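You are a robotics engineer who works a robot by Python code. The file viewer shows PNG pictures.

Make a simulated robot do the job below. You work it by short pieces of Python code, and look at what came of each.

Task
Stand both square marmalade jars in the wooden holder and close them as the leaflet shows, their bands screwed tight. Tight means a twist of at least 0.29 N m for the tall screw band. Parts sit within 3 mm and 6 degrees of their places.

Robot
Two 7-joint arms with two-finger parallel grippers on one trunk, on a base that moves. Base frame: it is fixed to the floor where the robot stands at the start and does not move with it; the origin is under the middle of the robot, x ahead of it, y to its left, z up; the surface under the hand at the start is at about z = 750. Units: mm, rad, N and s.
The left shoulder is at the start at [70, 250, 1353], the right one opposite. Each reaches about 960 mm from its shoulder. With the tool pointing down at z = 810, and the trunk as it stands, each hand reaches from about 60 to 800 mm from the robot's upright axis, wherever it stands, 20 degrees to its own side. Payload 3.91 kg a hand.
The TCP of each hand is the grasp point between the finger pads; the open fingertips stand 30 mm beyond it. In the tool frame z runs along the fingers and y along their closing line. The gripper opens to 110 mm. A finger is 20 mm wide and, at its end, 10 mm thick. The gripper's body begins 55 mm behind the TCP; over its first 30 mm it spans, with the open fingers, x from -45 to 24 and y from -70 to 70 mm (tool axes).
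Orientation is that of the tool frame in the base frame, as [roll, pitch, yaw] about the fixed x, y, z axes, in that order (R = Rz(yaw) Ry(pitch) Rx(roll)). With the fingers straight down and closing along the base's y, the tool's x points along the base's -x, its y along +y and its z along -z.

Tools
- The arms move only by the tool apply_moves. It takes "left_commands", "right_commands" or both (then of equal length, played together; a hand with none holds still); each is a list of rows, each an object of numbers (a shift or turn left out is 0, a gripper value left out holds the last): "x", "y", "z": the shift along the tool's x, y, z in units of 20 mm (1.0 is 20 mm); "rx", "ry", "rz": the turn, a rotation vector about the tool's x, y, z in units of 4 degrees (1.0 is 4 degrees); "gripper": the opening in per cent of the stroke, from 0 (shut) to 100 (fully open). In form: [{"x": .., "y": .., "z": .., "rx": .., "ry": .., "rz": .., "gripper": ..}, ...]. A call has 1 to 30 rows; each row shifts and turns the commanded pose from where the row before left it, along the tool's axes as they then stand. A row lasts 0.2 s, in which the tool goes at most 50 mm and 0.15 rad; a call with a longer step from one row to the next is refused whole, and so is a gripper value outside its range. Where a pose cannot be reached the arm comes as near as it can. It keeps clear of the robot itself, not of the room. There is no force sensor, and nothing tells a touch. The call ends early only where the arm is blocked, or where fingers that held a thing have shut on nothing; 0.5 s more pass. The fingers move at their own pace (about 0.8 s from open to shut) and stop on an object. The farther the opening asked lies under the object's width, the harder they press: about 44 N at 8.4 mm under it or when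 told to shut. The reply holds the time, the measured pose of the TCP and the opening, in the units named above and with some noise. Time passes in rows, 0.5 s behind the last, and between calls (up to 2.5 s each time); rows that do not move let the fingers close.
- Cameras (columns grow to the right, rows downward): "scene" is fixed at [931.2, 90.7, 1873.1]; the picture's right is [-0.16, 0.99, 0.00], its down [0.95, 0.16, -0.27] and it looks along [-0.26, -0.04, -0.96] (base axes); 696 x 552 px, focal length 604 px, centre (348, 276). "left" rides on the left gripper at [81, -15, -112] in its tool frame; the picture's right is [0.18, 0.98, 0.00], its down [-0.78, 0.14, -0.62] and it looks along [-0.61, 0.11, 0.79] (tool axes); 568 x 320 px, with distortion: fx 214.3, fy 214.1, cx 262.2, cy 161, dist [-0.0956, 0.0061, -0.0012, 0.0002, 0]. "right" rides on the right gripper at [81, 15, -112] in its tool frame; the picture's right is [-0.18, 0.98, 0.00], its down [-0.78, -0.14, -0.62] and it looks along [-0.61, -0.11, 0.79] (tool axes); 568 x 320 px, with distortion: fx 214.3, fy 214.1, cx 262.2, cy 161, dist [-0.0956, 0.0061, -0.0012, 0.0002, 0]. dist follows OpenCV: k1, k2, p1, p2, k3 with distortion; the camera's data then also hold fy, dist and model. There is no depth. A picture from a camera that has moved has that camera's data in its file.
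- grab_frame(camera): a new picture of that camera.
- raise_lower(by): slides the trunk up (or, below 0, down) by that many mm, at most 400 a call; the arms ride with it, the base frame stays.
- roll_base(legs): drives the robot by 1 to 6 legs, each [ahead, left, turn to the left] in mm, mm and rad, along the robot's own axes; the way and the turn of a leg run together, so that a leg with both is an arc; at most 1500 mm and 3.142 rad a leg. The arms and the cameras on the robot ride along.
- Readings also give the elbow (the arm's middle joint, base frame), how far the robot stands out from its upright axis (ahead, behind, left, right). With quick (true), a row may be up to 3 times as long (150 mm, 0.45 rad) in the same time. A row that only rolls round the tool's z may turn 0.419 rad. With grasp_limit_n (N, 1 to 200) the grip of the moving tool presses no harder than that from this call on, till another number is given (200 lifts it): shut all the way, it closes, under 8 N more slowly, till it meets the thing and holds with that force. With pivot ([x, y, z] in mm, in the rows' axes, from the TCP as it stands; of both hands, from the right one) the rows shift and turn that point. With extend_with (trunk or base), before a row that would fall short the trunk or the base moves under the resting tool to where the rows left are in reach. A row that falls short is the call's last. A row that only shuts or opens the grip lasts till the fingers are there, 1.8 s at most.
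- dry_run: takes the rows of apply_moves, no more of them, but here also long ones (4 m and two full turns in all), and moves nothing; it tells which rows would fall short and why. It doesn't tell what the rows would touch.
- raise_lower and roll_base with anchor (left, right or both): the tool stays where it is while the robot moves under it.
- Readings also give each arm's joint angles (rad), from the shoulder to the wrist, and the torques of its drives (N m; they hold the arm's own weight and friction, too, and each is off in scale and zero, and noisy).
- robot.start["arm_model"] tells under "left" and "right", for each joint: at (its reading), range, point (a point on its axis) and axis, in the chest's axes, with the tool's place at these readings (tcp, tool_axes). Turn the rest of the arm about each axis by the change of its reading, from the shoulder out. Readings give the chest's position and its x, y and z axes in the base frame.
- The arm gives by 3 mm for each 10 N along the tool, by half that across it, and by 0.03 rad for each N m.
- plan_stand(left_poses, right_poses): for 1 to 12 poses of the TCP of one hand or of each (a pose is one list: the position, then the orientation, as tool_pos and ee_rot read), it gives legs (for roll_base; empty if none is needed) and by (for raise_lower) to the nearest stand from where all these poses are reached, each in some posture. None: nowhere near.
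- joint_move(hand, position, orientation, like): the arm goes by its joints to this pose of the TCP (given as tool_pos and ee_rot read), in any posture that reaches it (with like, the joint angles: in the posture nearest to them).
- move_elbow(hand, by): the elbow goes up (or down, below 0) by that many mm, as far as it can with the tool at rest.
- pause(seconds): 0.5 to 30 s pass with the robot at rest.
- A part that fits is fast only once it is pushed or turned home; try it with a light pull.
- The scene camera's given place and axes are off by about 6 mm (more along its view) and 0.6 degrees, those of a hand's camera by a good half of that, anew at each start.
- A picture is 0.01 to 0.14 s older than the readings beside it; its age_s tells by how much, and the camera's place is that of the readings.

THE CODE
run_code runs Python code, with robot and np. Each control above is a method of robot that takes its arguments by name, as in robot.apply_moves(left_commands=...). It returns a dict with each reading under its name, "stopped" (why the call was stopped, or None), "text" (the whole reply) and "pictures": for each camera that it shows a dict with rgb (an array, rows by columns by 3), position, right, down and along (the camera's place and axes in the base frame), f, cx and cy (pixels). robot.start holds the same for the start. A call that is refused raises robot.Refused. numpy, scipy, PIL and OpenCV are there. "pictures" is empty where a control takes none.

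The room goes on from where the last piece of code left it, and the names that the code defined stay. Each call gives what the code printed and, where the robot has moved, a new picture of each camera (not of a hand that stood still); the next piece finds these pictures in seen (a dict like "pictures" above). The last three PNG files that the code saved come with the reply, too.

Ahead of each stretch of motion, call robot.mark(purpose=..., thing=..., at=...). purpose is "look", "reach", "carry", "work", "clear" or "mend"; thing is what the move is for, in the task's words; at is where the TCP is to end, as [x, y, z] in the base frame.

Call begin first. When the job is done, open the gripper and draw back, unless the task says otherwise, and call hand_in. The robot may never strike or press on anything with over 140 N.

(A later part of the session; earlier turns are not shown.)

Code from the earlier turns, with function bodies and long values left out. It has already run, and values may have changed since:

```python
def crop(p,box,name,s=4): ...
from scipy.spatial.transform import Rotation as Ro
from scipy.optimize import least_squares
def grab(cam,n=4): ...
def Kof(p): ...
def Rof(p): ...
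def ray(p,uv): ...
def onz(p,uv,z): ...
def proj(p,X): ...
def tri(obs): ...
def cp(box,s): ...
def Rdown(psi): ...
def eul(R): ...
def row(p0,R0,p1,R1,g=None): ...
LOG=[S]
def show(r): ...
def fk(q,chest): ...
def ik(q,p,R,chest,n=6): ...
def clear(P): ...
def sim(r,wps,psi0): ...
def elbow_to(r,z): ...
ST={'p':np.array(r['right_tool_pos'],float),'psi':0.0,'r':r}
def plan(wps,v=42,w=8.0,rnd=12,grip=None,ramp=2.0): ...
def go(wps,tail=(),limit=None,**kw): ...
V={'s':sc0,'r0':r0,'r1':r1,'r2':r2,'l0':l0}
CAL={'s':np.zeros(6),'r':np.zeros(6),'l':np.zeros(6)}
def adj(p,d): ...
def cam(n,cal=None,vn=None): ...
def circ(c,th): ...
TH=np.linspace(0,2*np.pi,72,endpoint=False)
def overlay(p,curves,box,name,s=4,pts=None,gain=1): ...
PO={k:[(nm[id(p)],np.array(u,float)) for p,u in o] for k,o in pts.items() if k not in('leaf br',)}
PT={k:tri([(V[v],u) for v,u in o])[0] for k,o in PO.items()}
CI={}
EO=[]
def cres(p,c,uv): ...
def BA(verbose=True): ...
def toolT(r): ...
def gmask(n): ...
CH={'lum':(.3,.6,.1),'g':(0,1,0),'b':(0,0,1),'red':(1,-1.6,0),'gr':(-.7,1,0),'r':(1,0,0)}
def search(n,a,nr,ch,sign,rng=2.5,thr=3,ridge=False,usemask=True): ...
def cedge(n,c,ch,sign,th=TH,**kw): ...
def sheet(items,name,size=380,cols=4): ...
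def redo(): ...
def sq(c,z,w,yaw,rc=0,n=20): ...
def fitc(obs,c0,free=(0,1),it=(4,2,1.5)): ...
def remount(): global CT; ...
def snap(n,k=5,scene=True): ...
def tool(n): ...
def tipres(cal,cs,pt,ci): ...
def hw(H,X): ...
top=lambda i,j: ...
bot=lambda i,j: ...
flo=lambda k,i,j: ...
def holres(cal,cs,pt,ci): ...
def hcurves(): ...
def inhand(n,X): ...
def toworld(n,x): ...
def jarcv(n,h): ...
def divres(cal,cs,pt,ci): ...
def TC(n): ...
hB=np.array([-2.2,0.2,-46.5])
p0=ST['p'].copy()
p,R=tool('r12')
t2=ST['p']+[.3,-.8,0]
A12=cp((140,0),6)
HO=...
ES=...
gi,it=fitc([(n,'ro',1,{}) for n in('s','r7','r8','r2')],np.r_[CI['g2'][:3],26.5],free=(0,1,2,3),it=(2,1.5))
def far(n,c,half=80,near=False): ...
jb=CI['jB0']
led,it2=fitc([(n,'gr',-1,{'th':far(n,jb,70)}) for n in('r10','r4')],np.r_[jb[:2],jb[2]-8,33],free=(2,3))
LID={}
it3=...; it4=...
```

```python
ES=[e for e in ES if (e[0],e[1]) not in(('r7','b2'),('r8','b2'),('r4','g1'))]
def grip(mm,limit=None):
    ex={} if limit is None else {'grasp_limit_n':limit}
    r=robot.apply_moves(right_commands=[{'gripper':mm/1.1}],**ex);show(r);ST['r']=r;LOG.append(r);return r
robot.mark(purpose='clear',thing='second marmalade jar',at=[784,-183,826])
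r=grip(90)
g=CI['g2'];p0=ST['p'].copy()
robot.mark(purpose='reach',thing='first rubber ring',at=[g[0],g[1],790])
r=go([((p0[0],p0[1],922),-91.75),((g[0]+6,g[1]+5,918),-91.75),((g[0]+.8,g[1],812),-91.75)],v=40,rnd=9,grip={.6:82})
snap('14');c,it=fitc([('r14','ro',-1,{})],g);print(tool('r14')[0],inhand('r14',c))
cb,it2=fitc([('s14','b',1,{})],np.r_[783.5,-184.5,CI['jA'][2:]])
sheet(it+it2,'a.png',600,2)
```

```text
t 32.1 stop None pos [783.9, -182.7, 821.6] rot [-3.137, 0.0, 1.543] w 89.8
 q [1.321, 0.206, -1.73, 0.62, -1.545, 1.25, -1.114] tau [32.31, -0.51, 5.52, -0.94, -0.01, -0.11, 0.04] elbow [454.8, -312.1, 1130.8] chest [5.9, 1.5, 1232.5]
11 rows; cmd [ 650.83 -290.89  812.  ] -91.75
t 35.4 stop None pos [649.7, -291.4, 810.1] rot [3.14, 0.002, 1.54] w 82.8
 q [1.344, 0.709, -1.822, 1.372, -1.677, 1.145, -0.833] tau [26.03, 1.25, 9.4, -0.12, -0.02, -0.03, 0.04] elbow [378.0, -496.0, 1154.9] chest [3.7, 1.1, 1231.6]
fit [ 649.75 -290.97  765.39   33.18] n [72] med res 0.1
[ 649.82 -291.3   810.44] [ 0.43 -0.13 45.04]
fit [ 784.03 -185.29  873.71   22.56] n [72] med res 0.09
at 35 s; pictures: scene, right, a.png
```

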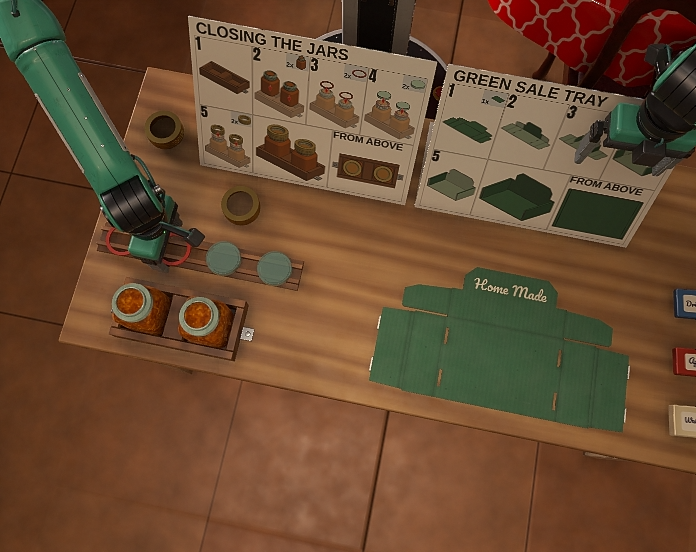

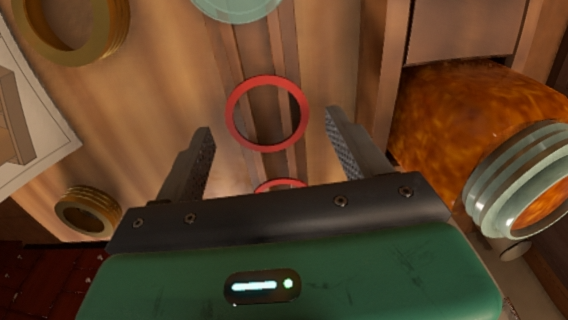

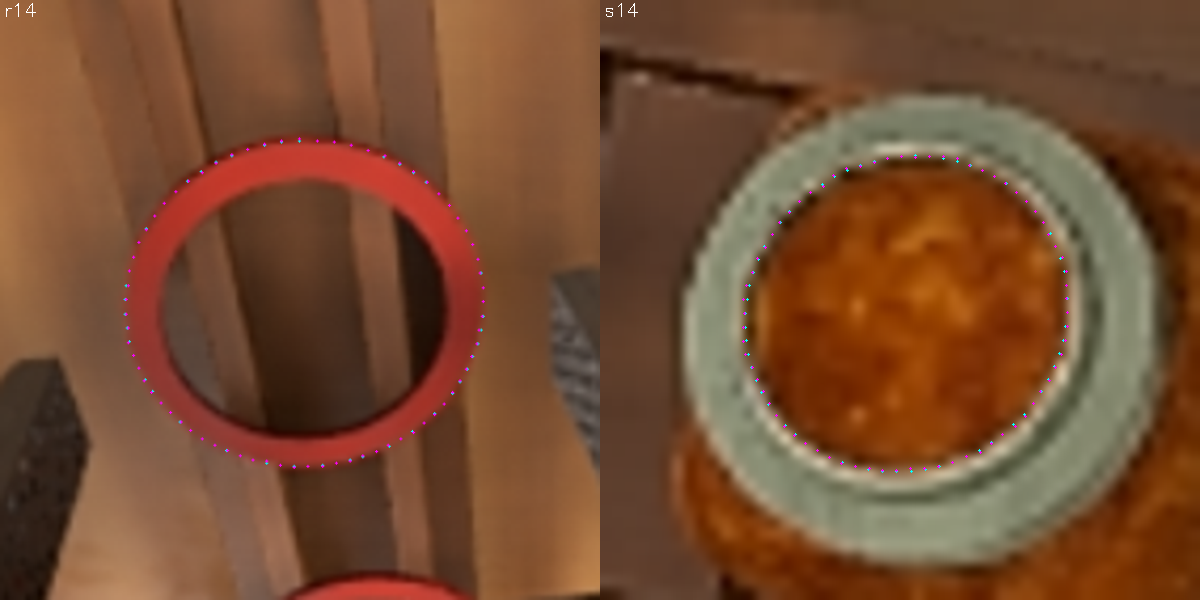

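```python
CI['jB']=cb.copy()
h=inhand('r14',c);t=ST['p']+Rdown(ST['psi'])@(h-[0,0,24.3])
r=go([(t,-91.75)],v=16,tail=[{'gripper':60/1.1}],limit=10)
snap('15',scene=False);c,it=fitc([('r15','ro',1,{})],np.r_[CI['g2'][:3],26.3],free=(0,1,2));print(tool('r15')[0],inhand('r15',c))
overlay(cam('r15'),[circ(c,TH)],(170,60,370,190),'a.png',7,gain=1.4)
```

```text
4 rows; cmd [ 650.72 -290.46  791.26] -91.75
t 37.8 stop None pos [649.9, -291.6, 790.7] rot [-3.138, 0.002, 1.542] w 64.2
 q [1.325, 0.684, -1.847, 1.332, -1.667, 1.11, -0.845] tau [26.2, 1.21, 9.12, -0.36, 0.01, 0.06, 0.03] elbow [379.0, -490.5, 1148.2] chest [3.6, 1.1, 1232.0]
fit [ 649.88 -291.29  768.26   26.3 ] n [62] med res 0.1
[ 650.08 -291.5   790.85] [ 0.23 -0.12 22.58]
at 38 s; pictures: scene, right, a.png
```

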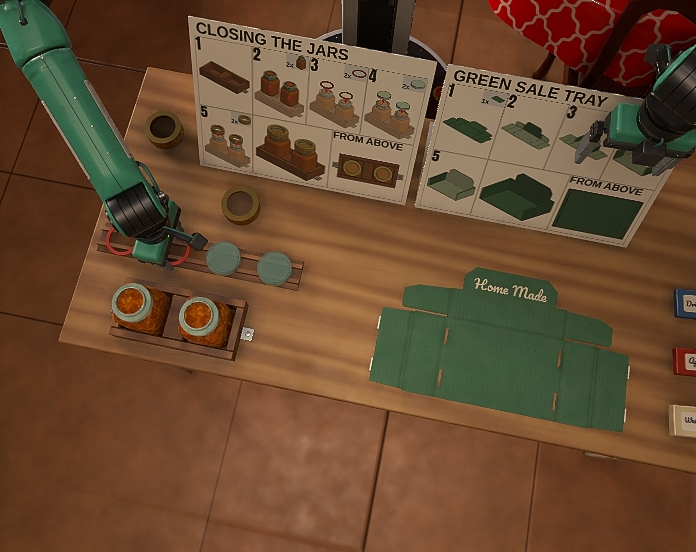

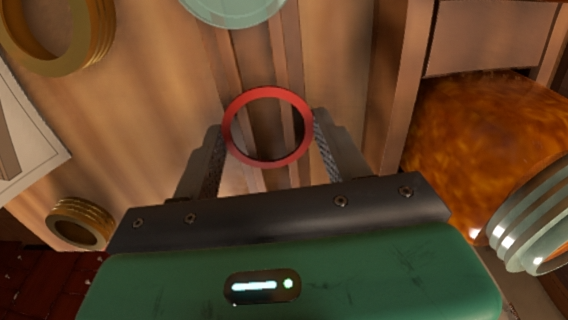

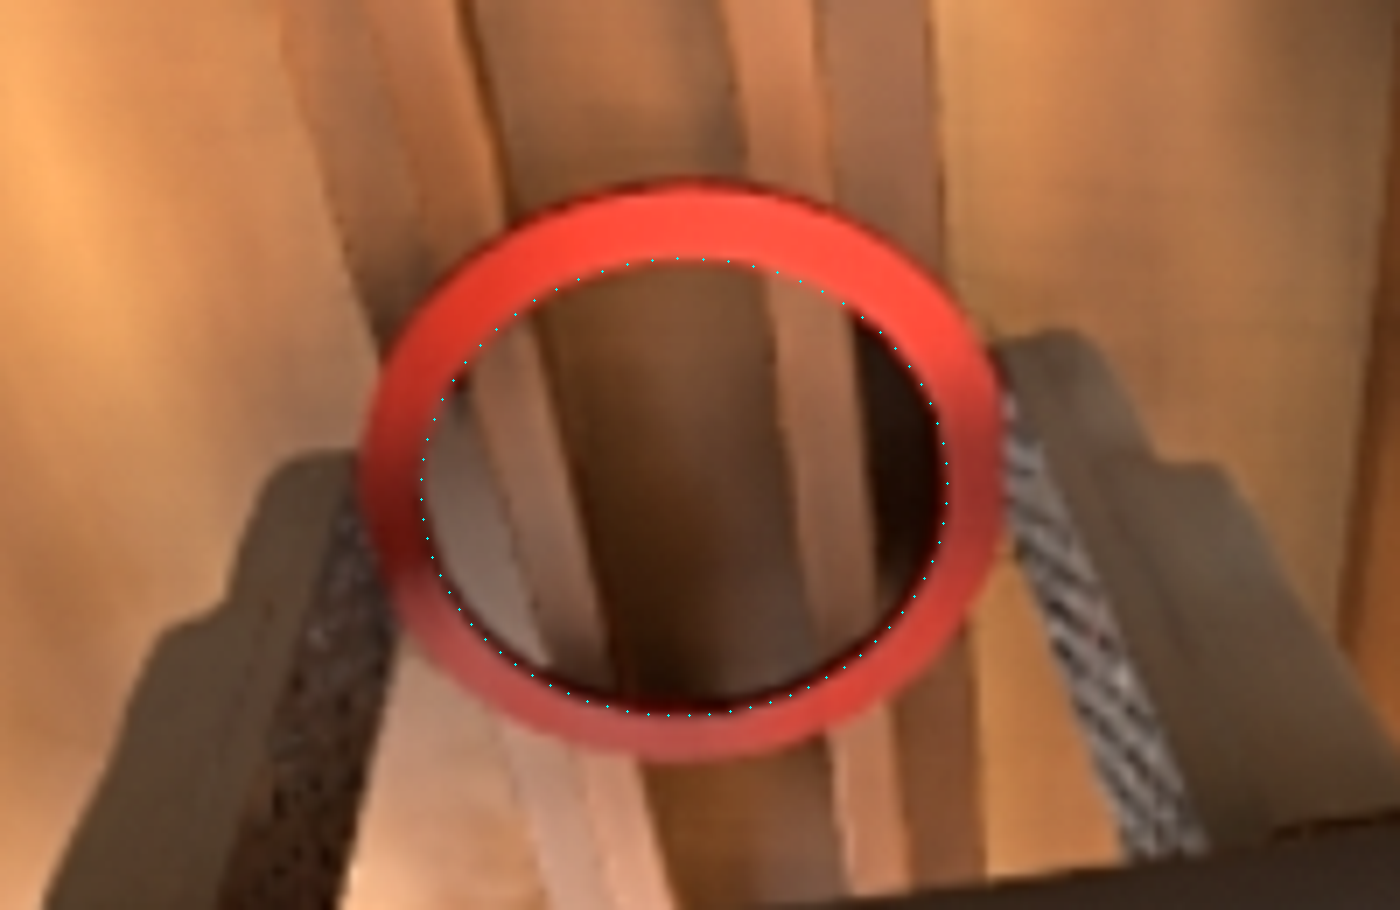

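```python
def tcirc(c,tilt,th,dz=0,r=None):
    r=c[3] if r is None else r
    return np.c_[r*np.cos(th),r*np.sin(th),np.full(len(th),dz)]@Ro.from_rotvec(np.radians([tilt[0],tilt[1],0])).as_matrix().T+c[:3]
def fitt(n,specs,x0,free=range(5),it=(3,1.5,1.5),name=None,usemask=True):
    """tool-frame fit; specs: (r,dz,ch,sign,th); x=(x,y,z,tiltx,tilty)"""
    p=TC(n);x=np.array(x0,float);free=list(free)
    def cur(x,s,th):
        a=proj(p,tcirc(x,x[3:5],th,s[1],s[0]));t=proj(p,tcirc(x,x[3:5],th+.01,s[1],s[0]))-a
        nr=np.c_[t[:,1],-t[:,0]];nr/=np.linalg.norm(nr,axis=1)[:,None];nr*=np.sign(((a-proj(p,x[:3]+[0,0,s[1]]))*nr).sum(1))[:,None];return a,nr
    D=np.linspace(0,2*np.pi,720)
    for rg in it:
        E=[search(n,*cur(x,s,s[4]),s[2],s[3],rng=rg,thr=2,usemask=usemask) for s in specs]
        T=[D[np.linalg.norm(e[:,None]-cur(x,s,D)[0][None],axis=2).argmin(1)] if len(e) else None for e,s in zip(E,specs)]
        def f(y):
            z=x.copy();z[free]=y;o=[]
            for e,s,t in zip(E,specs,T):
                if len(e): a,nr=cur(z,s,t);o.append(((e-a)*nr).sum(1))
            return np.concatenate(o)
        so=least_squares(f,x[free],loss='cauchy',f_scale=.4);x[free]=so.x
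    print(n,'tool fit',x,[len(e) for e in E],np.median(abs(so.fun)).round(2))
    if name: overlay(p,[tcirc(x,x[3:5],TH,s[1],s[0]) for s in specs],(170,50,370,195),name,7,pts=np.vstack(E),gain=1.3)
    return x
fitc([('r14','ro',1,{})],np.r_[CI['g2'][:3],26.3],free=(0,1,3));fitc([('r14','ro',-1,{})],CI['g2'],free=(0,1,3))
RS=[(26.3,0,'ro',1,TH),(33.1,0,'ro',-1,TH)]
x14=fitt('r14',RS,(.4,0,45,0,0));x15=fitt('r15',RS,(.2,0,23,0,0))
for n in('r14','r15'):
    c,_=fitc([(n,'g',1,{})],CI['b1'],free=(0,1,2));print(inhand(n,c))
    c,_=fitc([(n,'gr',-1,{'th':far(n,LID['lid1'],70)})],LID['lid1'],free=(0,1));print(inhand(n,c))
```

```text
fit [ 649.62 -290.89  765.39   26.63] n [72] med res 0.1
fit [ 649.75 -290.98  765.39   33.16] n [72] med res 0.1
r14 tool fit [ 0.83 -0.13 44.39  0.26 -0.19] [72, 72] 0.19
r15 tool fit [ 0.05 -0.09 22.81  0.27  0.57] [62, 50] 0.2
fit [ 541.7  -183.21  776.41   25.53] n [31] med res 0.08
[ 104.92 -111.32   33.63]
Traceback (most recent call last):
  File "code33", line 29, in <module>
    c,_=fitc([(n,'gr',-1,{'th':far(n,LID['lid1'],70)})],LID['lid1'],free=(0,1));print(inhand(n,c))
        ~~~~^^^^^^^^^^^^^^^^^^^^^^^^^^^^^^^^^^^^^^^^^^^^^^^^^^^^^^^^^^^^^^^^^^^
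  File "code15", line 11, in fitc
    s=least_squares(f,c[free],loss='cauchy',f_scale=.4);c[free]=s.x
  File "code15", line 10, in f
    d=c.copy();d[free]=x;return np.concatenate([cres(cam(n),d,uv) for n,uv in E])
                                ~~~~~~~~~~~~~~^^^^^^^^^^^^^^^^^^^^^^^^^^^^^^^^^^^
ValueError: need at least one array to concatenate
at 38 s; pictures: none, as the robot has not moved
```

```python
j=CI['jB'];p0=ST['p'].copy()
robot.mark(purpose='carry',thing='first rubber ring',at=[j[0],j[1],897])
r=go([((p0[0],p0[1],812),-91.75),((682,-265,918),-91.75),((j[0]-2,j[1]-2,920),-91.75),((j[0]+.9,j[1]+.2,906),-91.75)],v=36,rnd=7)
snap('16',scene=False);RS=[(26.5,0,'ro',1,TH),(33.1,0,'ro',-1,TH)]
x=fitt('r16',RS,x15);print(tool('r16')[0],inhand('r16',j))
JS=[(22.65,0,'b',1,TH)]
xj=fitt('r16',JS,np.r_[inhand('r16',j),0,0],free=(0,1),name='a.png')
xj=fitt('r16',JS,xj,free=(0,1,2),it=(1.5,1.5))
```

```text
9 rows; cmd [ 784.93 -185.09  906.  ] -91.75
t 40.3 stop None pos [782.8, -184.7, 906.1] rot [-3.14, 0.0, 1.542] w 64.2
 q [1.44, 0.291, -1.723, 0.801, -1.529, 1.346, -1.026] tau [32.1, -0.07, 6.63, -0.99, -0.03, -0.09, -0.06] elbow [455.8, -345.7, 1181.3] chest [5.5, 1.4, 1233.4]
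r16 tool fit [-0.55 -0.06 24.36  0.37 -0.69] [63, 50] 0.1
[ 782.6  -184.38  905.43] [-0.86  1.49 31.72]
r16 tool fit [-1.22  0.83 31.72  0.    0.  ] [64] 0.11
r16 tool fit [-1.42  0.78 32.13  0.    0.  ] [65] 0.1
at 40 s; pictures: scene, right, a.png
```

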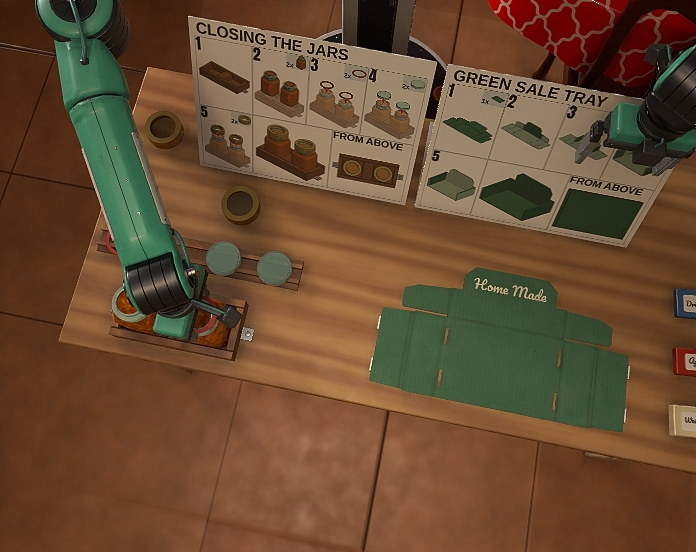

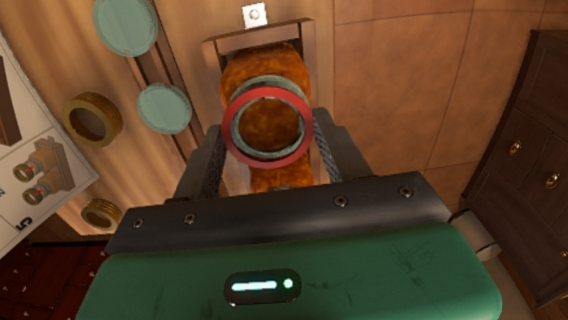

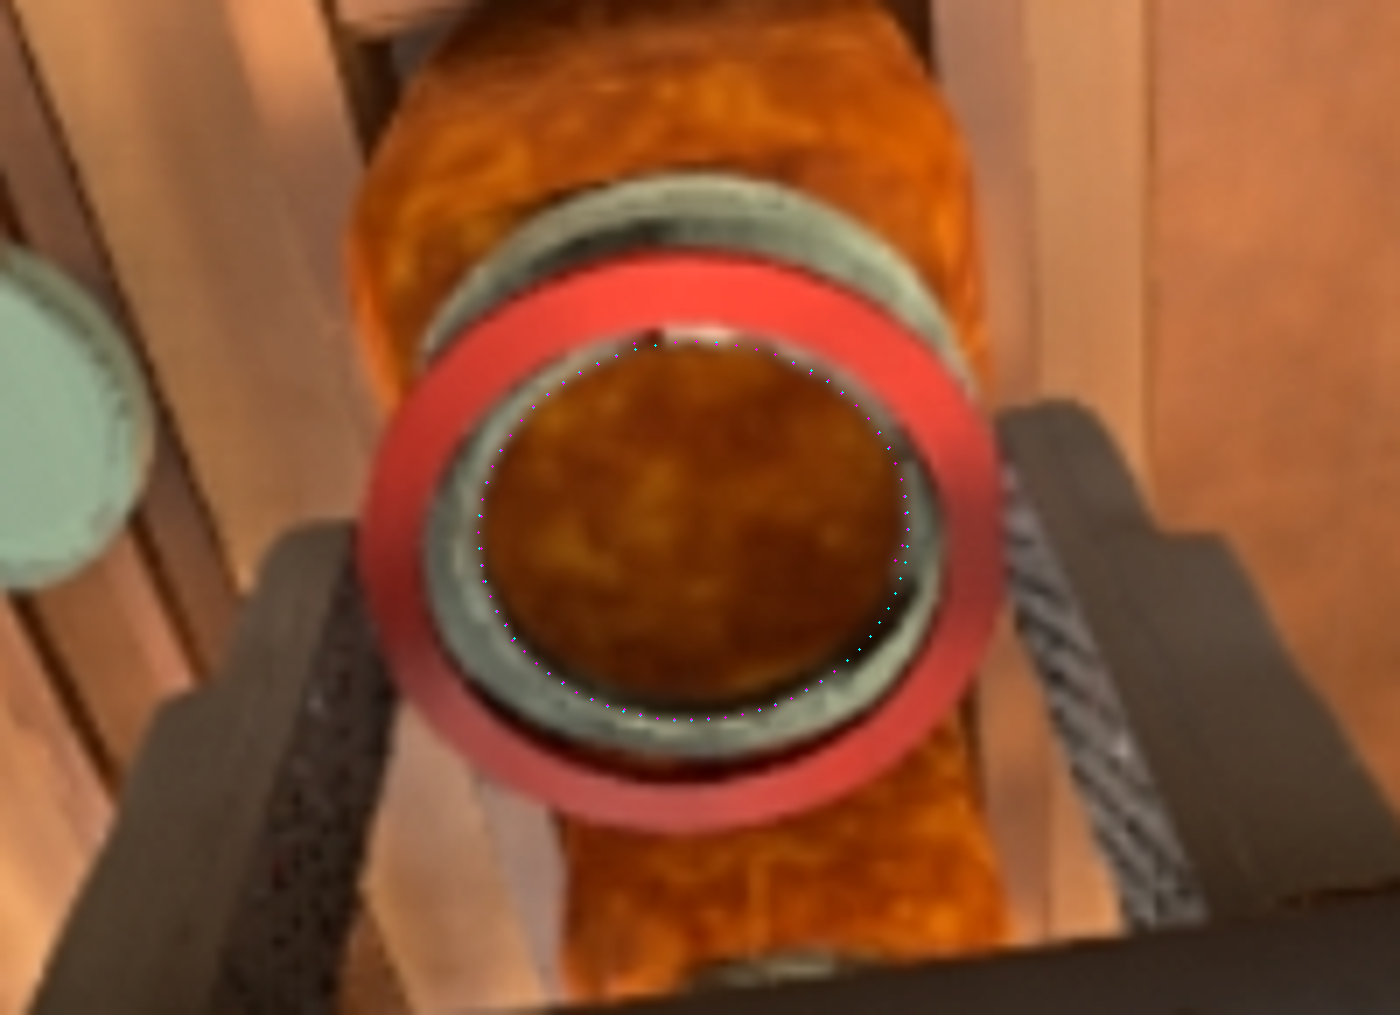

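```python
t=ST['p']+Rdown(ST['psi'])@np.array([-.8,.86,8.3])
r=go([(t+[0,0,5],-91.75),(t,-91.75)],v=6,rnd=1)
snap('17',scene=False)
x=fitt('r17',RS,x);xj=fitt('r17',JS,(-.5,0,23.7,0,0),free=(0,1,2),name='a.png')
```

```text
3 rows; cmd [ 785.76 -185.92  897.7 ] -91.75
t 41.3 stop None pos [785.6, -185.0, 897.7] rot [3.14, 0.0, 1.54] w 64.2
 q [1.429, 0.281, -1.723, 0.775, -1.531, 1.337, -1.04] tau [30.38, -1.96, 6.95, -1.0, 0.04, -0.43, -0.08] elbow [455.6, -342.0, 1175.0] chest [5.1, 1.4, 1233.5]
r17 tool fit [-0.68 -0.21 24.4   0.33 -0.52] [63, 49] 0.11
r17 tool fit [-0.22 -0.98 24.44  0.    0.  ] [72] 0.1
at 41 s; pictures: scene, right, a.png
```

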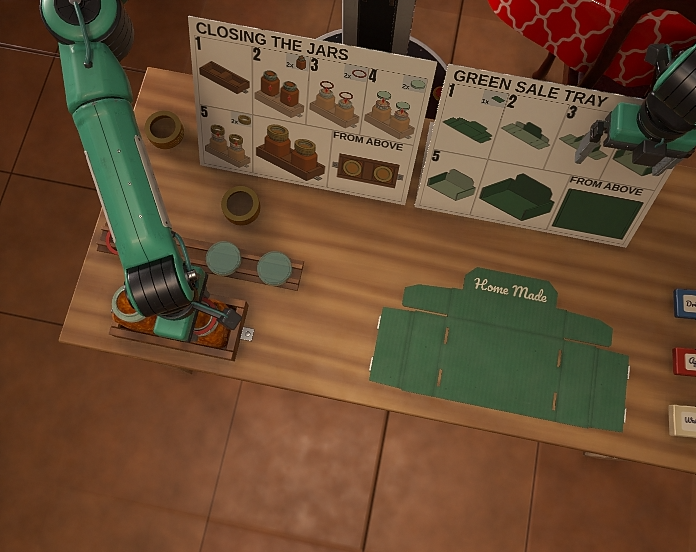

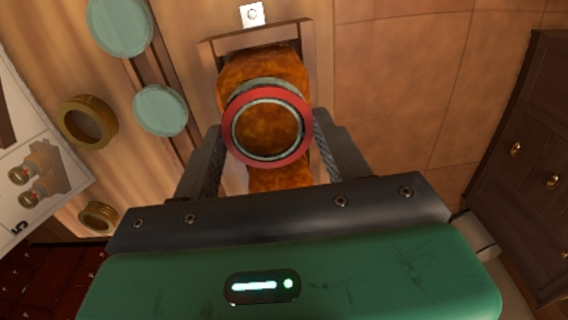

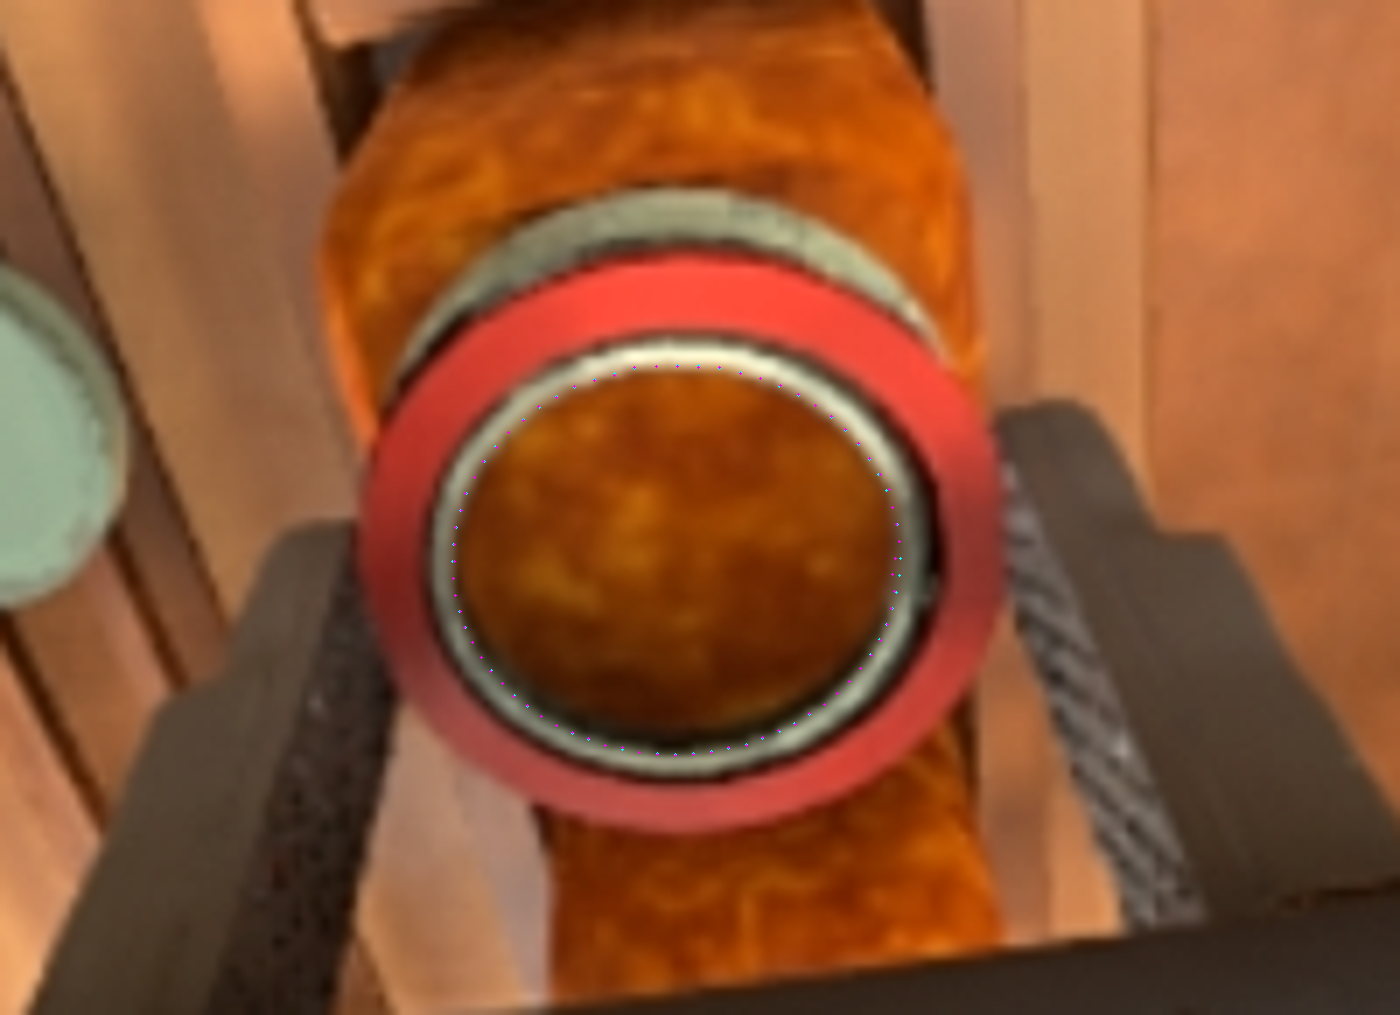

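```python
t=ST['p']+Rdown(ST['psi'])@np.array([.3,-.6,1.3])
robot.mark(purpose='clear',thing='first rubber ring',at=list(t))
r=go([(t,-91.75)],v=6,tail=[{'gripper':82/1.1}])
snap('18',scene=False)
xj=fitt('r18',JS,(-.5,0,23,0,0),free=(0,1,2))
x=fitt('r18',RS[1:],xj+[0,0,4,0,0],name='a.png')
```

```text
2 rows; cmd [ 785.17 -185.6   896.4 ] -91.75
t 42.6 stop None pos [784.9, -185.4, 895.8] rot [-3.141, 0.0, 1.54] w 81.8
 q [1.426, 0.281, -1.724, 0.777, -1.532, 1.335, -1.037] tau [32.42, 0.2, 7.21, -0.82, -0.05, -0.1, 0.01] elbow [456.4, -342.5, 1173.8] chest [5.6, 1.4, 1233.4]
r18 tool fit [-0.58 -0.41 22.23  0.    0.  ] [72] 0.11
r18 tool fit [-1.2   0.26 27.39 -0.05 -0.93] [69] 0.11
at 43 s; pictures: scene, right, a.png
```

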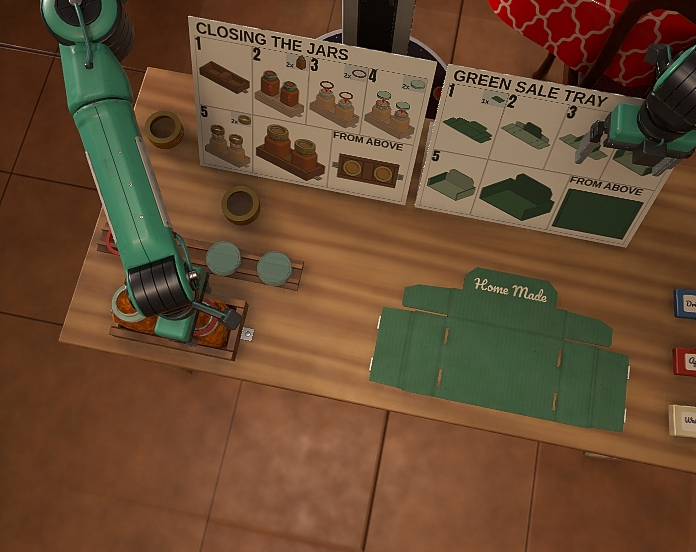

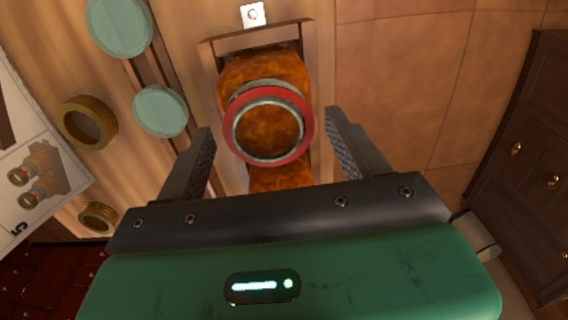

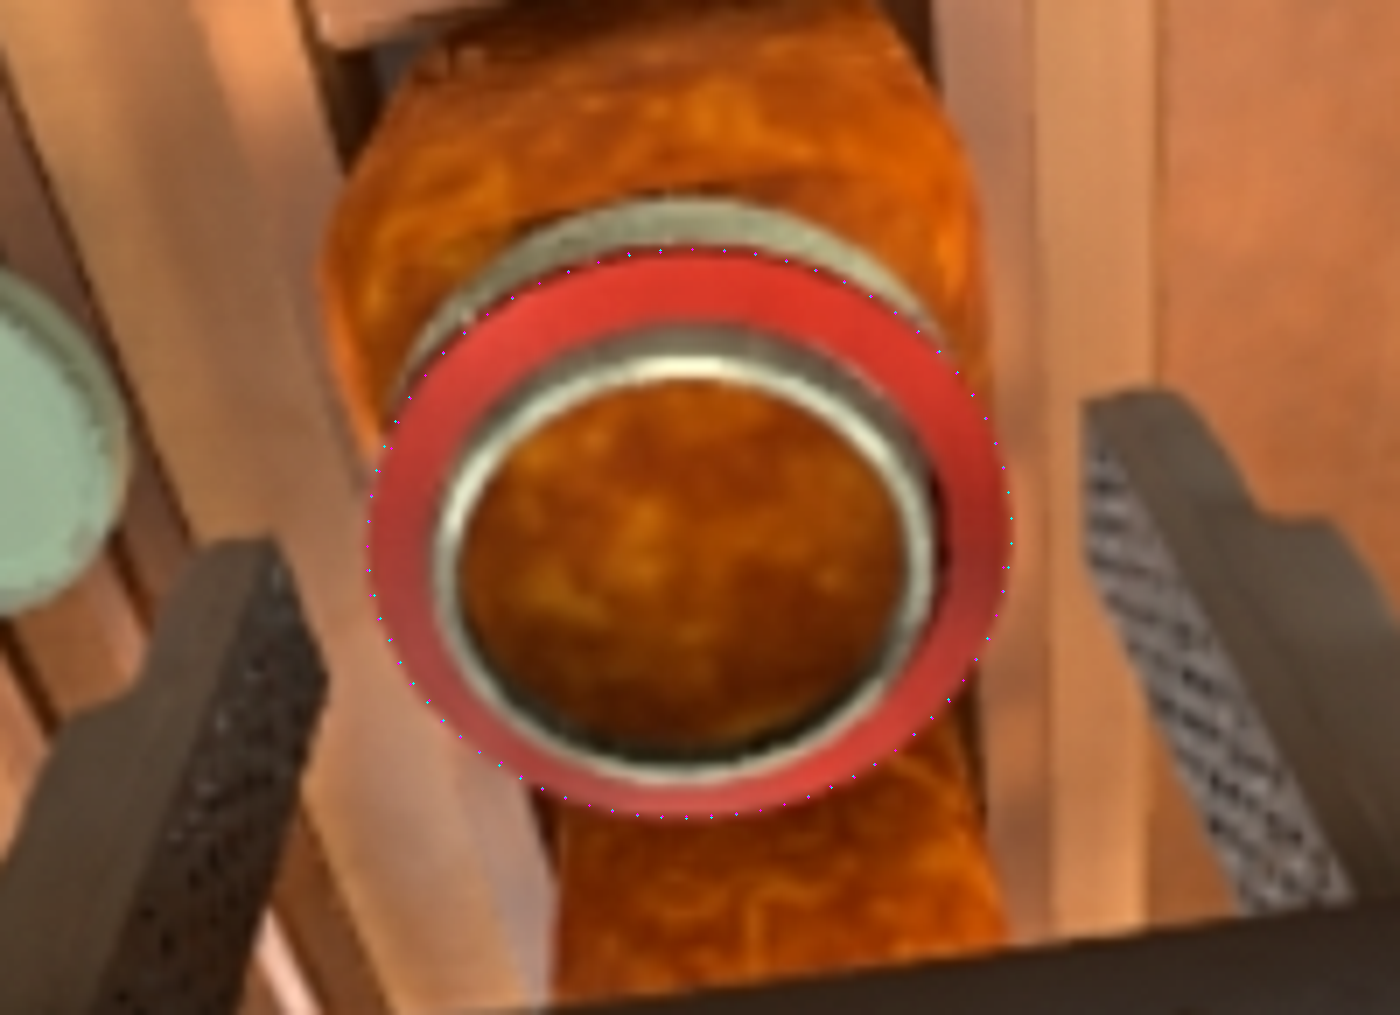

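```python
g=CI['g1'];p0=ST['p'].copy()
robot.mark(purpose='reach',thing='second rubber ring',at=[g[0],g[1],790])
r=go([((p0[0],p0[1],922),-91.75),((g[0]+14,g[1]+20,918),-91.75),((g[0]+.9,g[1]+.5,840),-91.75),((g[0]+.9,g[1]+.5,811),-91.75)],v=40,rnd=7)
snap('19');x=fitt('r19',RS,np.r_[inhand('r19',g),0,0],free=(0,1,2));print(tool('r19')[0],inhand('r19',g))
crop(V['s19'],(95,265,265,370),'a.png',7)
```

```text
11 rows; cmd [ 647.94 -390.41  811.  ] -91.75
t 45.9 stop None pos [648.6, -391.0, 811.5] rot [-3.141, 0.0, 1.54] w 81.8
 q [1.346, 0.838, -1.831, 1.314, -1.618, 1.121, -1.035] tau [24.84, 2.1, 8.72, -0.98, 0.04, -0.03, 0.06] elbow [342.6, -533.0, 1163.9] chest [4.1, -0.8, 1232.1]
r19 tool fit [-0.32 -0.9  45.05  0.    0.  ] [72, 72] 0.1
[ 648.4  -391.05  811.22] [ 0.12 -1.34 45.68]
at 46 s; pictures: scene, right, a.png
```

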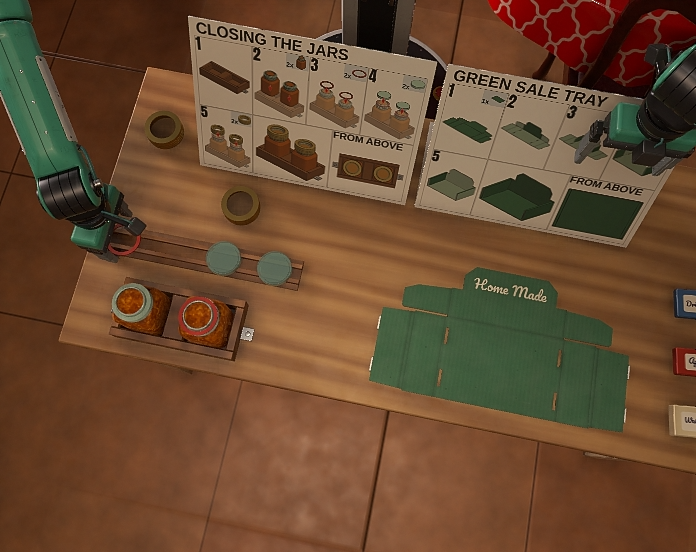

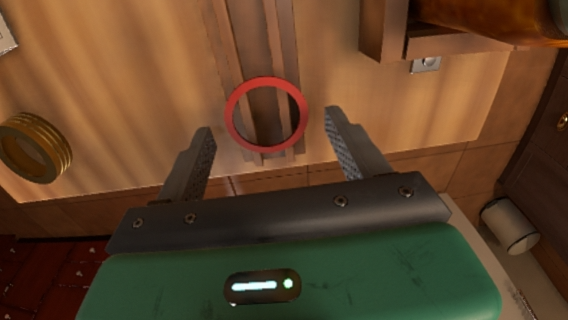

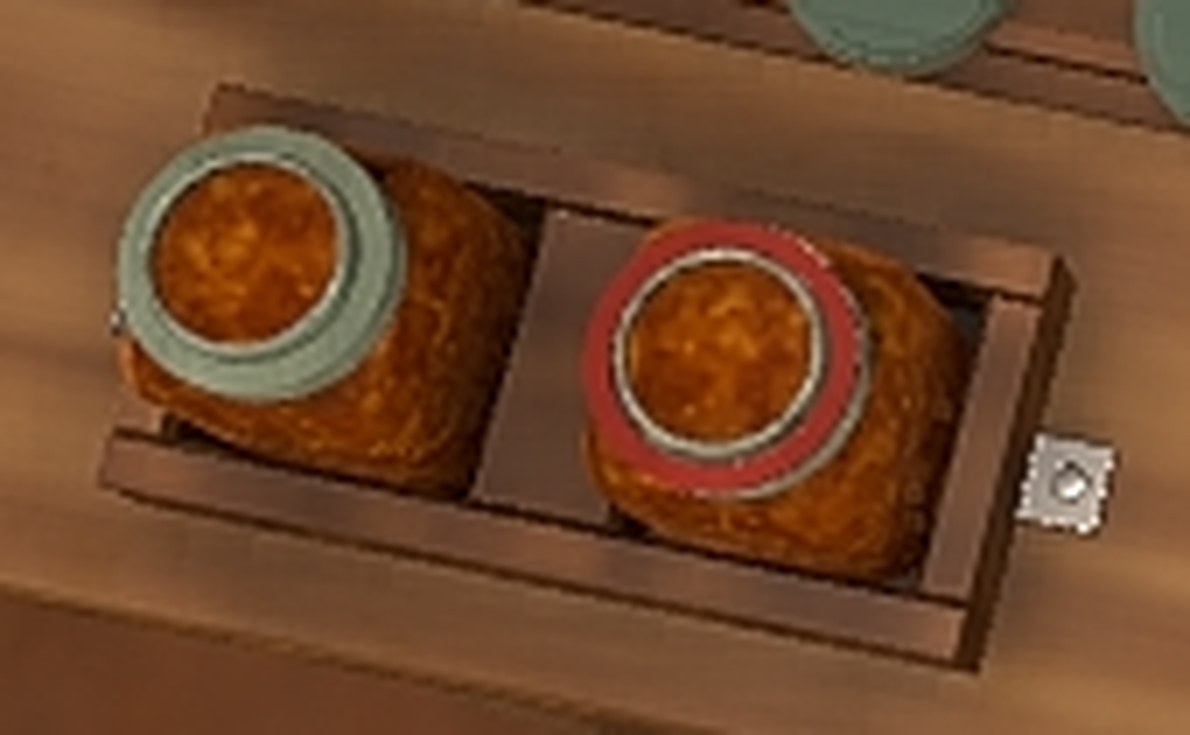

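```python
t=ST['p']+Rdown(ST['psi'])@(x[:3]-[0,0,24.5])
r=go([(t,-91.75)],v=16,tail=[{'gripper':60/1.1}],limit=10)
snap('20',scene=False);x=fitt('r20',RS,(0,0,24.5,0,0))
assert 62<r['right_gripper_width']<67 and abs(x[3:]).max()<4 and x[2]<26.5
j=CI['jA'];p0=ST['p'].copy()
robot.mark(purpose='carry',thing='second rubber ring',at=[j[0],j[1],896])
r=go([((p0[0],p0[1],812),-91.75),((680,-370,918),-91.75),((j[0]-2,j[1]-2,920),-91.75),((781.3,-304.3,906),-91.75)],v=36,rnd=7)
snap('21',scene=False);x=fitt('r21',RS,x);print(tool('r21')[0],inhand('r21',j))
xj=fitt('r21',JS,np.r_[inhand('r21',j),0,0],free=(0,1,2),name='a.png')
```

```text
4 rows; cmd [ 647.03 -390.7   790.45] -91.75
t 48.3 stop None pos [646.6, -390.1, 790.0] rot [3.14, 0.0, 1.54] w 64.2
 q [1.312, 0.822, -1.831, 1.285, -1.625, 1.089, -1.042] tau [24.97, 3.15, 8.7, -0.47, -0.02, -0.1, 0.04] elbow [343.8, -529.3, 1154.0] chest [4.2, -0.7, 1232.1]
r20 tool fit [ 0.47 -0.09 23.2   1.86  0.03] [62, 48] 0.11
9 rows; cmd [ 781.3 -304.3  906. ] -91.75
t 50.7 stop None pos [781.0, -304.3, 904.2] rot [-3.141, 0.0, 1.54] w 64.1
 q [1.443, 0.464, -1.737, 0.82, -1.504, 1.328, -1.183] tau [30.86, -0.44, 7.58, -1.23, 0.11, -0.14, -0.06] elbow [433.2, -408.8, 1184.6] chest [5.4, 1.1, 1233.1]
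r21 tool fit [ 0.16 -0.23 23.89  2.92 -1.34] [64, 41] 0.2
[ 780.55 -304.75  904.59] [ 0.97 -0.41 30.88]
r21 tool fit [ 0.71 -0.64 31.77  0.    0.  ] [70] 0.12
at 51 s; pictures: scene, right, a.png
```

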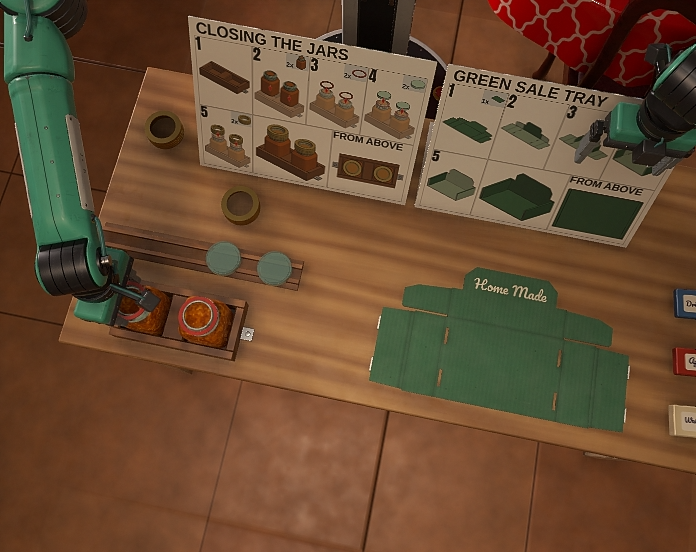

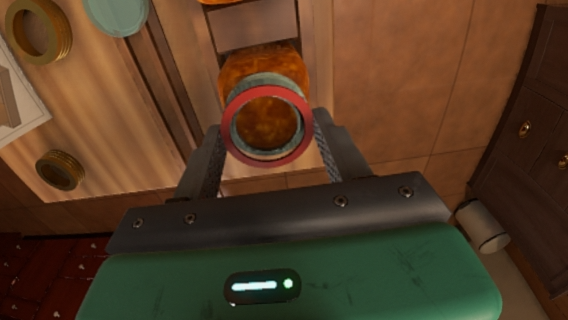

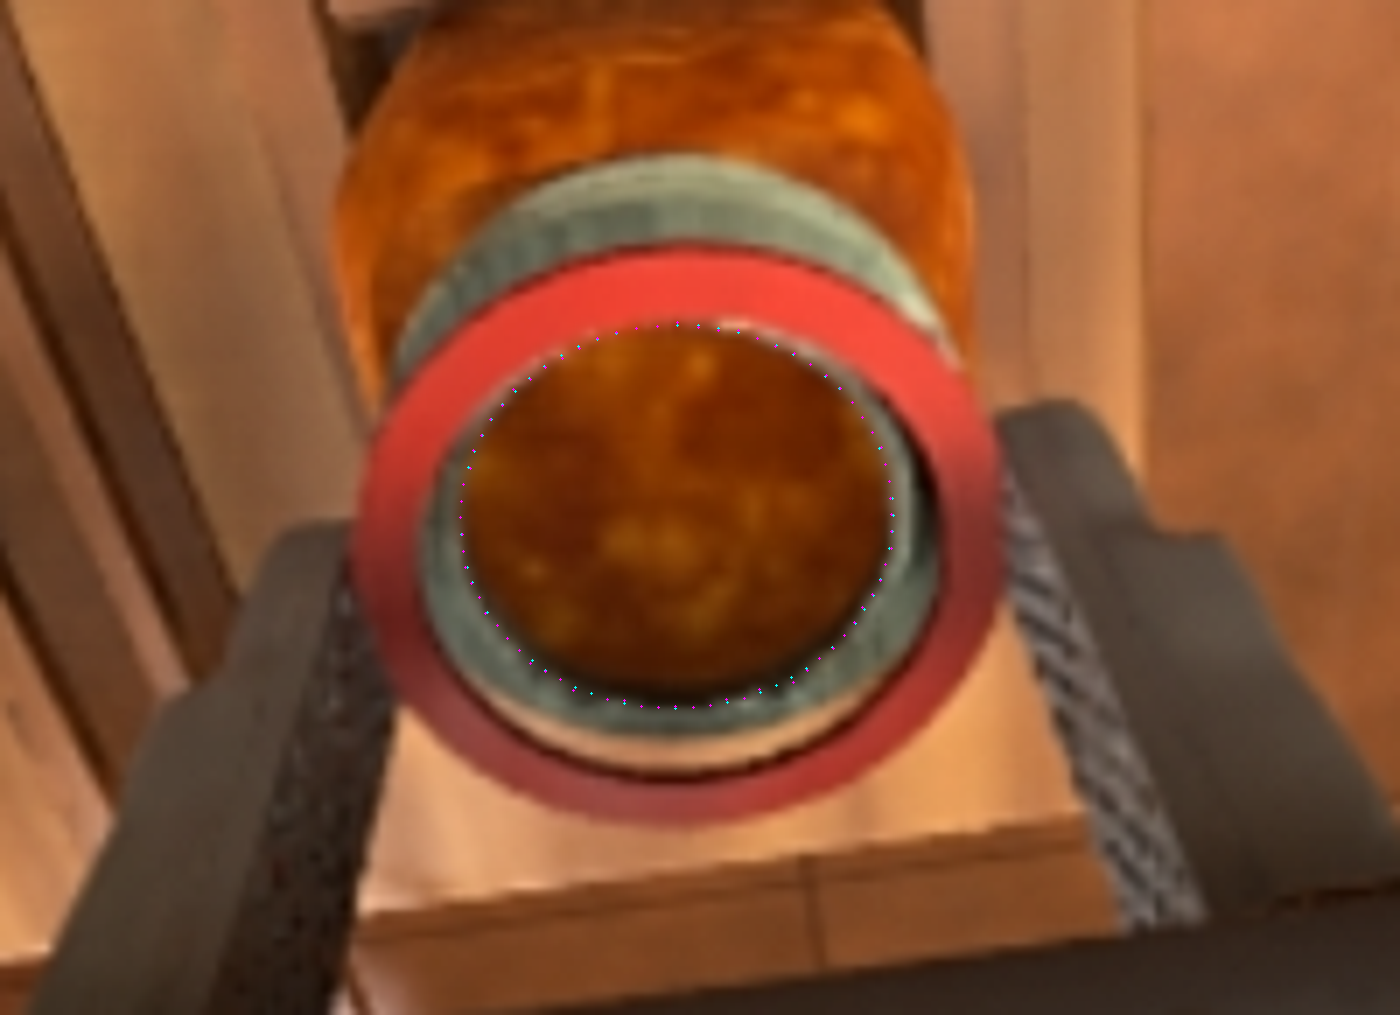

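```python
t=ST['p']+Rdown(ST['psi'])@np.array([.6,-.5,8.8])
r=go([(t+[0,0,5],-91.75),(t,-91.75)],v=6,rnd=1)
snap('22',scene=False)
x=fitt('r22',RS,x);xj=fitt('r22',JS,(0,0,23.3,0,0),free=(0,1,2),name='b.png')
assert np.linalg.norm(x[:2]-xj[:2])<1.3 and x[2]>xj[2]-1
robot.mark(purpose='clear',thing='second rubber ring',at=list(t))
r=grip(82)
snap('23',scene=False)
xj=fitt('r23',JS,xj,free=(0,1,2))
x=fitt('r23',RS[1:],xj+[0,0,5,0,0],name='a.png')
```

```text
3 rows; cmd [ 780.82 -303.69  897.2 ] -91.75
t 51.4 stop None pos [780.6, -302.3, 897.8] rot [3.14, 0.0, 1.54] w 64.1
 q [1.435, 0.459, -1.738, 0.813, -1.506, 1.319, -1.185] tau [28.59, -1.1, 7.04, -1.07, 0.19, 0.04, -0.09] elbow [431.2, -407.8, 1182.3] chest [5.5, 1.5, 1233.1]
r22 tool fit [ 0.33 -0.08 23.45  1.9  -0.02] [63, 42] 0.11
r22 tool fit [-0.82 -0.71 24.65  0.    0.  ] [66] 0.11
Traceback (most recent call last):
  File "code39", line 6, in <module>
    assert np.linalg.norm(x[:2]-xj[:2])<1.3 and x[2]>xj[2]-1
           ^^^^^^^^^^^^^^^^^^^^^^^^^^^^^^^^^^^^^^^^^^^^^^^^^
AssertionError
at 51 s; pictures: scene, right, b.png
```

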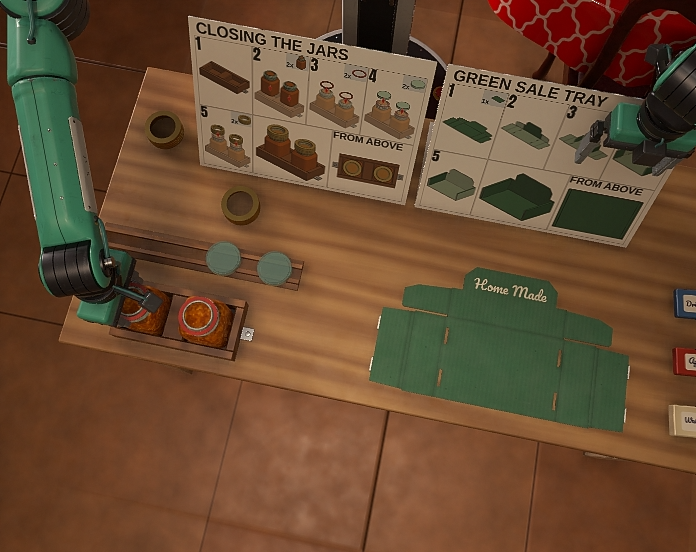

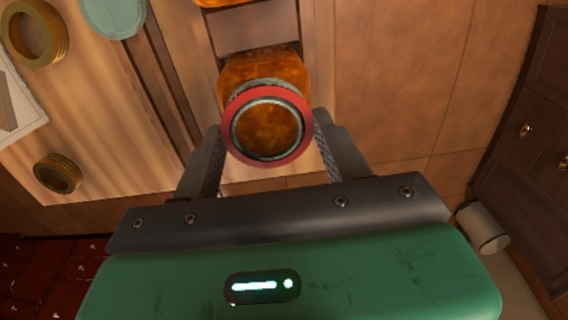

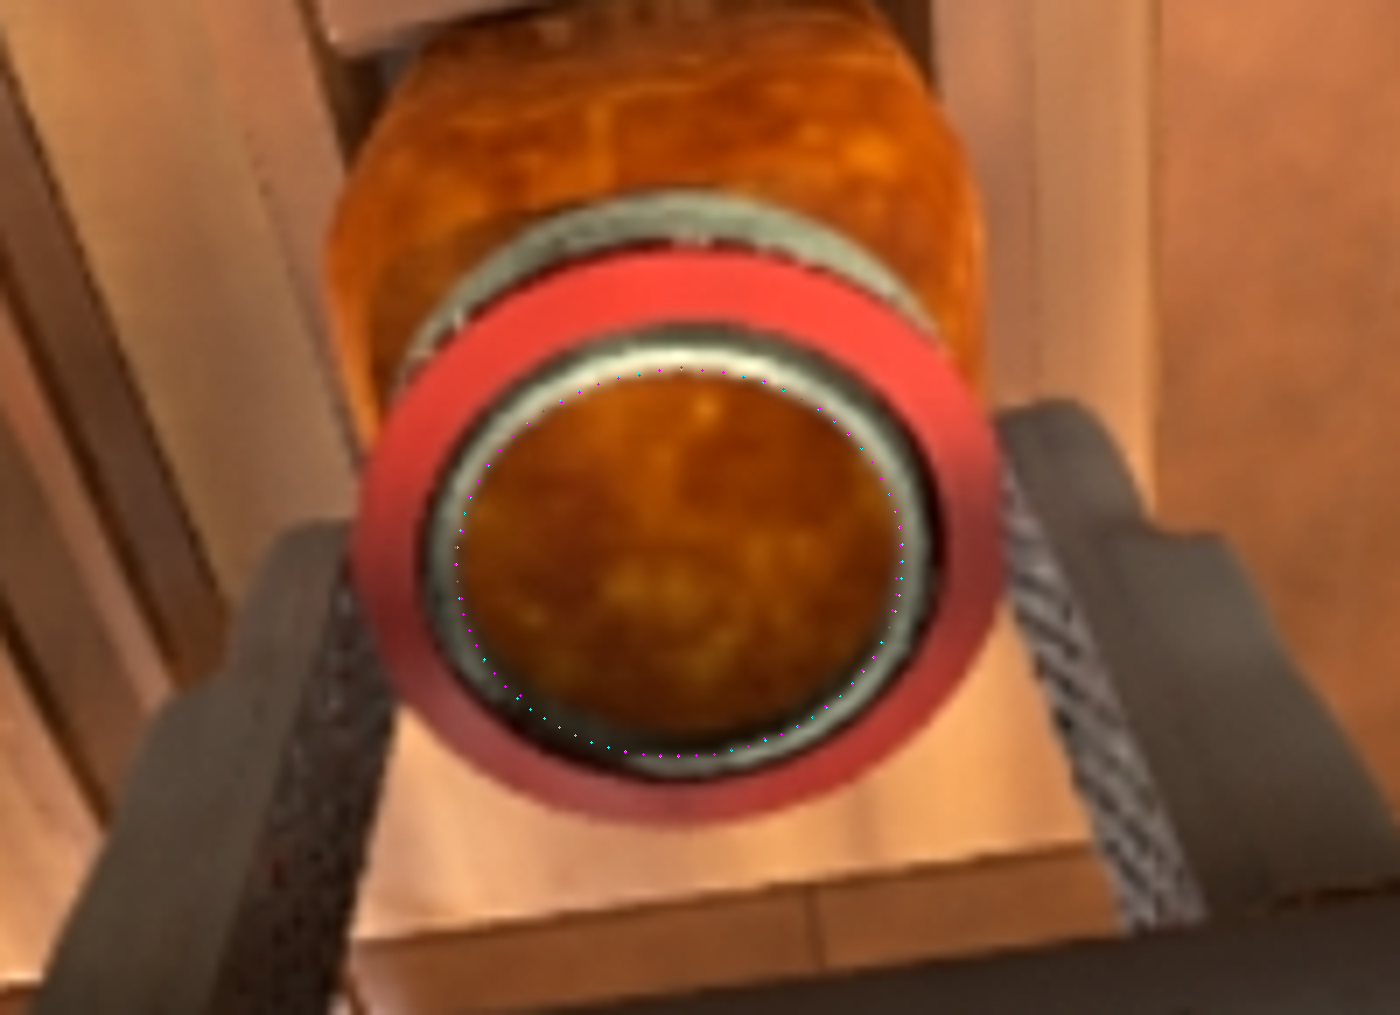

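```python
t=ST['p']+Rdown(ST['psi'])@np.array([-.8,-.5,1.3])
robot.mark(purpose='clear',thing='second rubber ring',at=list(t))
r=go([(t,-91.75)],v=6,tail=[{'gripper':82/1.1}])
snap('23',scene=False)
xj=fitt('r23',JS,(0,0,23,0,0),free=(0,1,2))
x=fitt('r23',RS[1:],xj+[0,0,5,0,0],name='a.png');print(tool('r23')[0]);CMA=ST['p']+Rdown(ST['psi'])@xj[:3];print(CMA)
```

```text
2 rows; cmd [ 780.29 -304.47  895.9 ] -91.75
t 52.7 stop None pos [780.0, -303.7, 895.4] rot [-3.141, 0.002, 1.54] w 81.9
 q [1.431, 0.463, -1.738, 0.815, -1.508, 1.316, -1.185] tau [31.54, 0.46, 7.29, -1.28, 0.05, -0.15, -0.01] elbow [433.4, -410.7, 1179.7] chest [5.7, 1.4, 1233.1]
r23 tool fit [ 0.55  0.23 21.67  0.    0.  ] [72] 0.1
r23 tool fit [ 0.4   0.33 28.04  2.5  -1.22] [57] 0.11
[ 779.61 -304.38  895.52]
[ 780.54 -303.93  874.23]
at 53 s; pictures: scene, right, a.png
```

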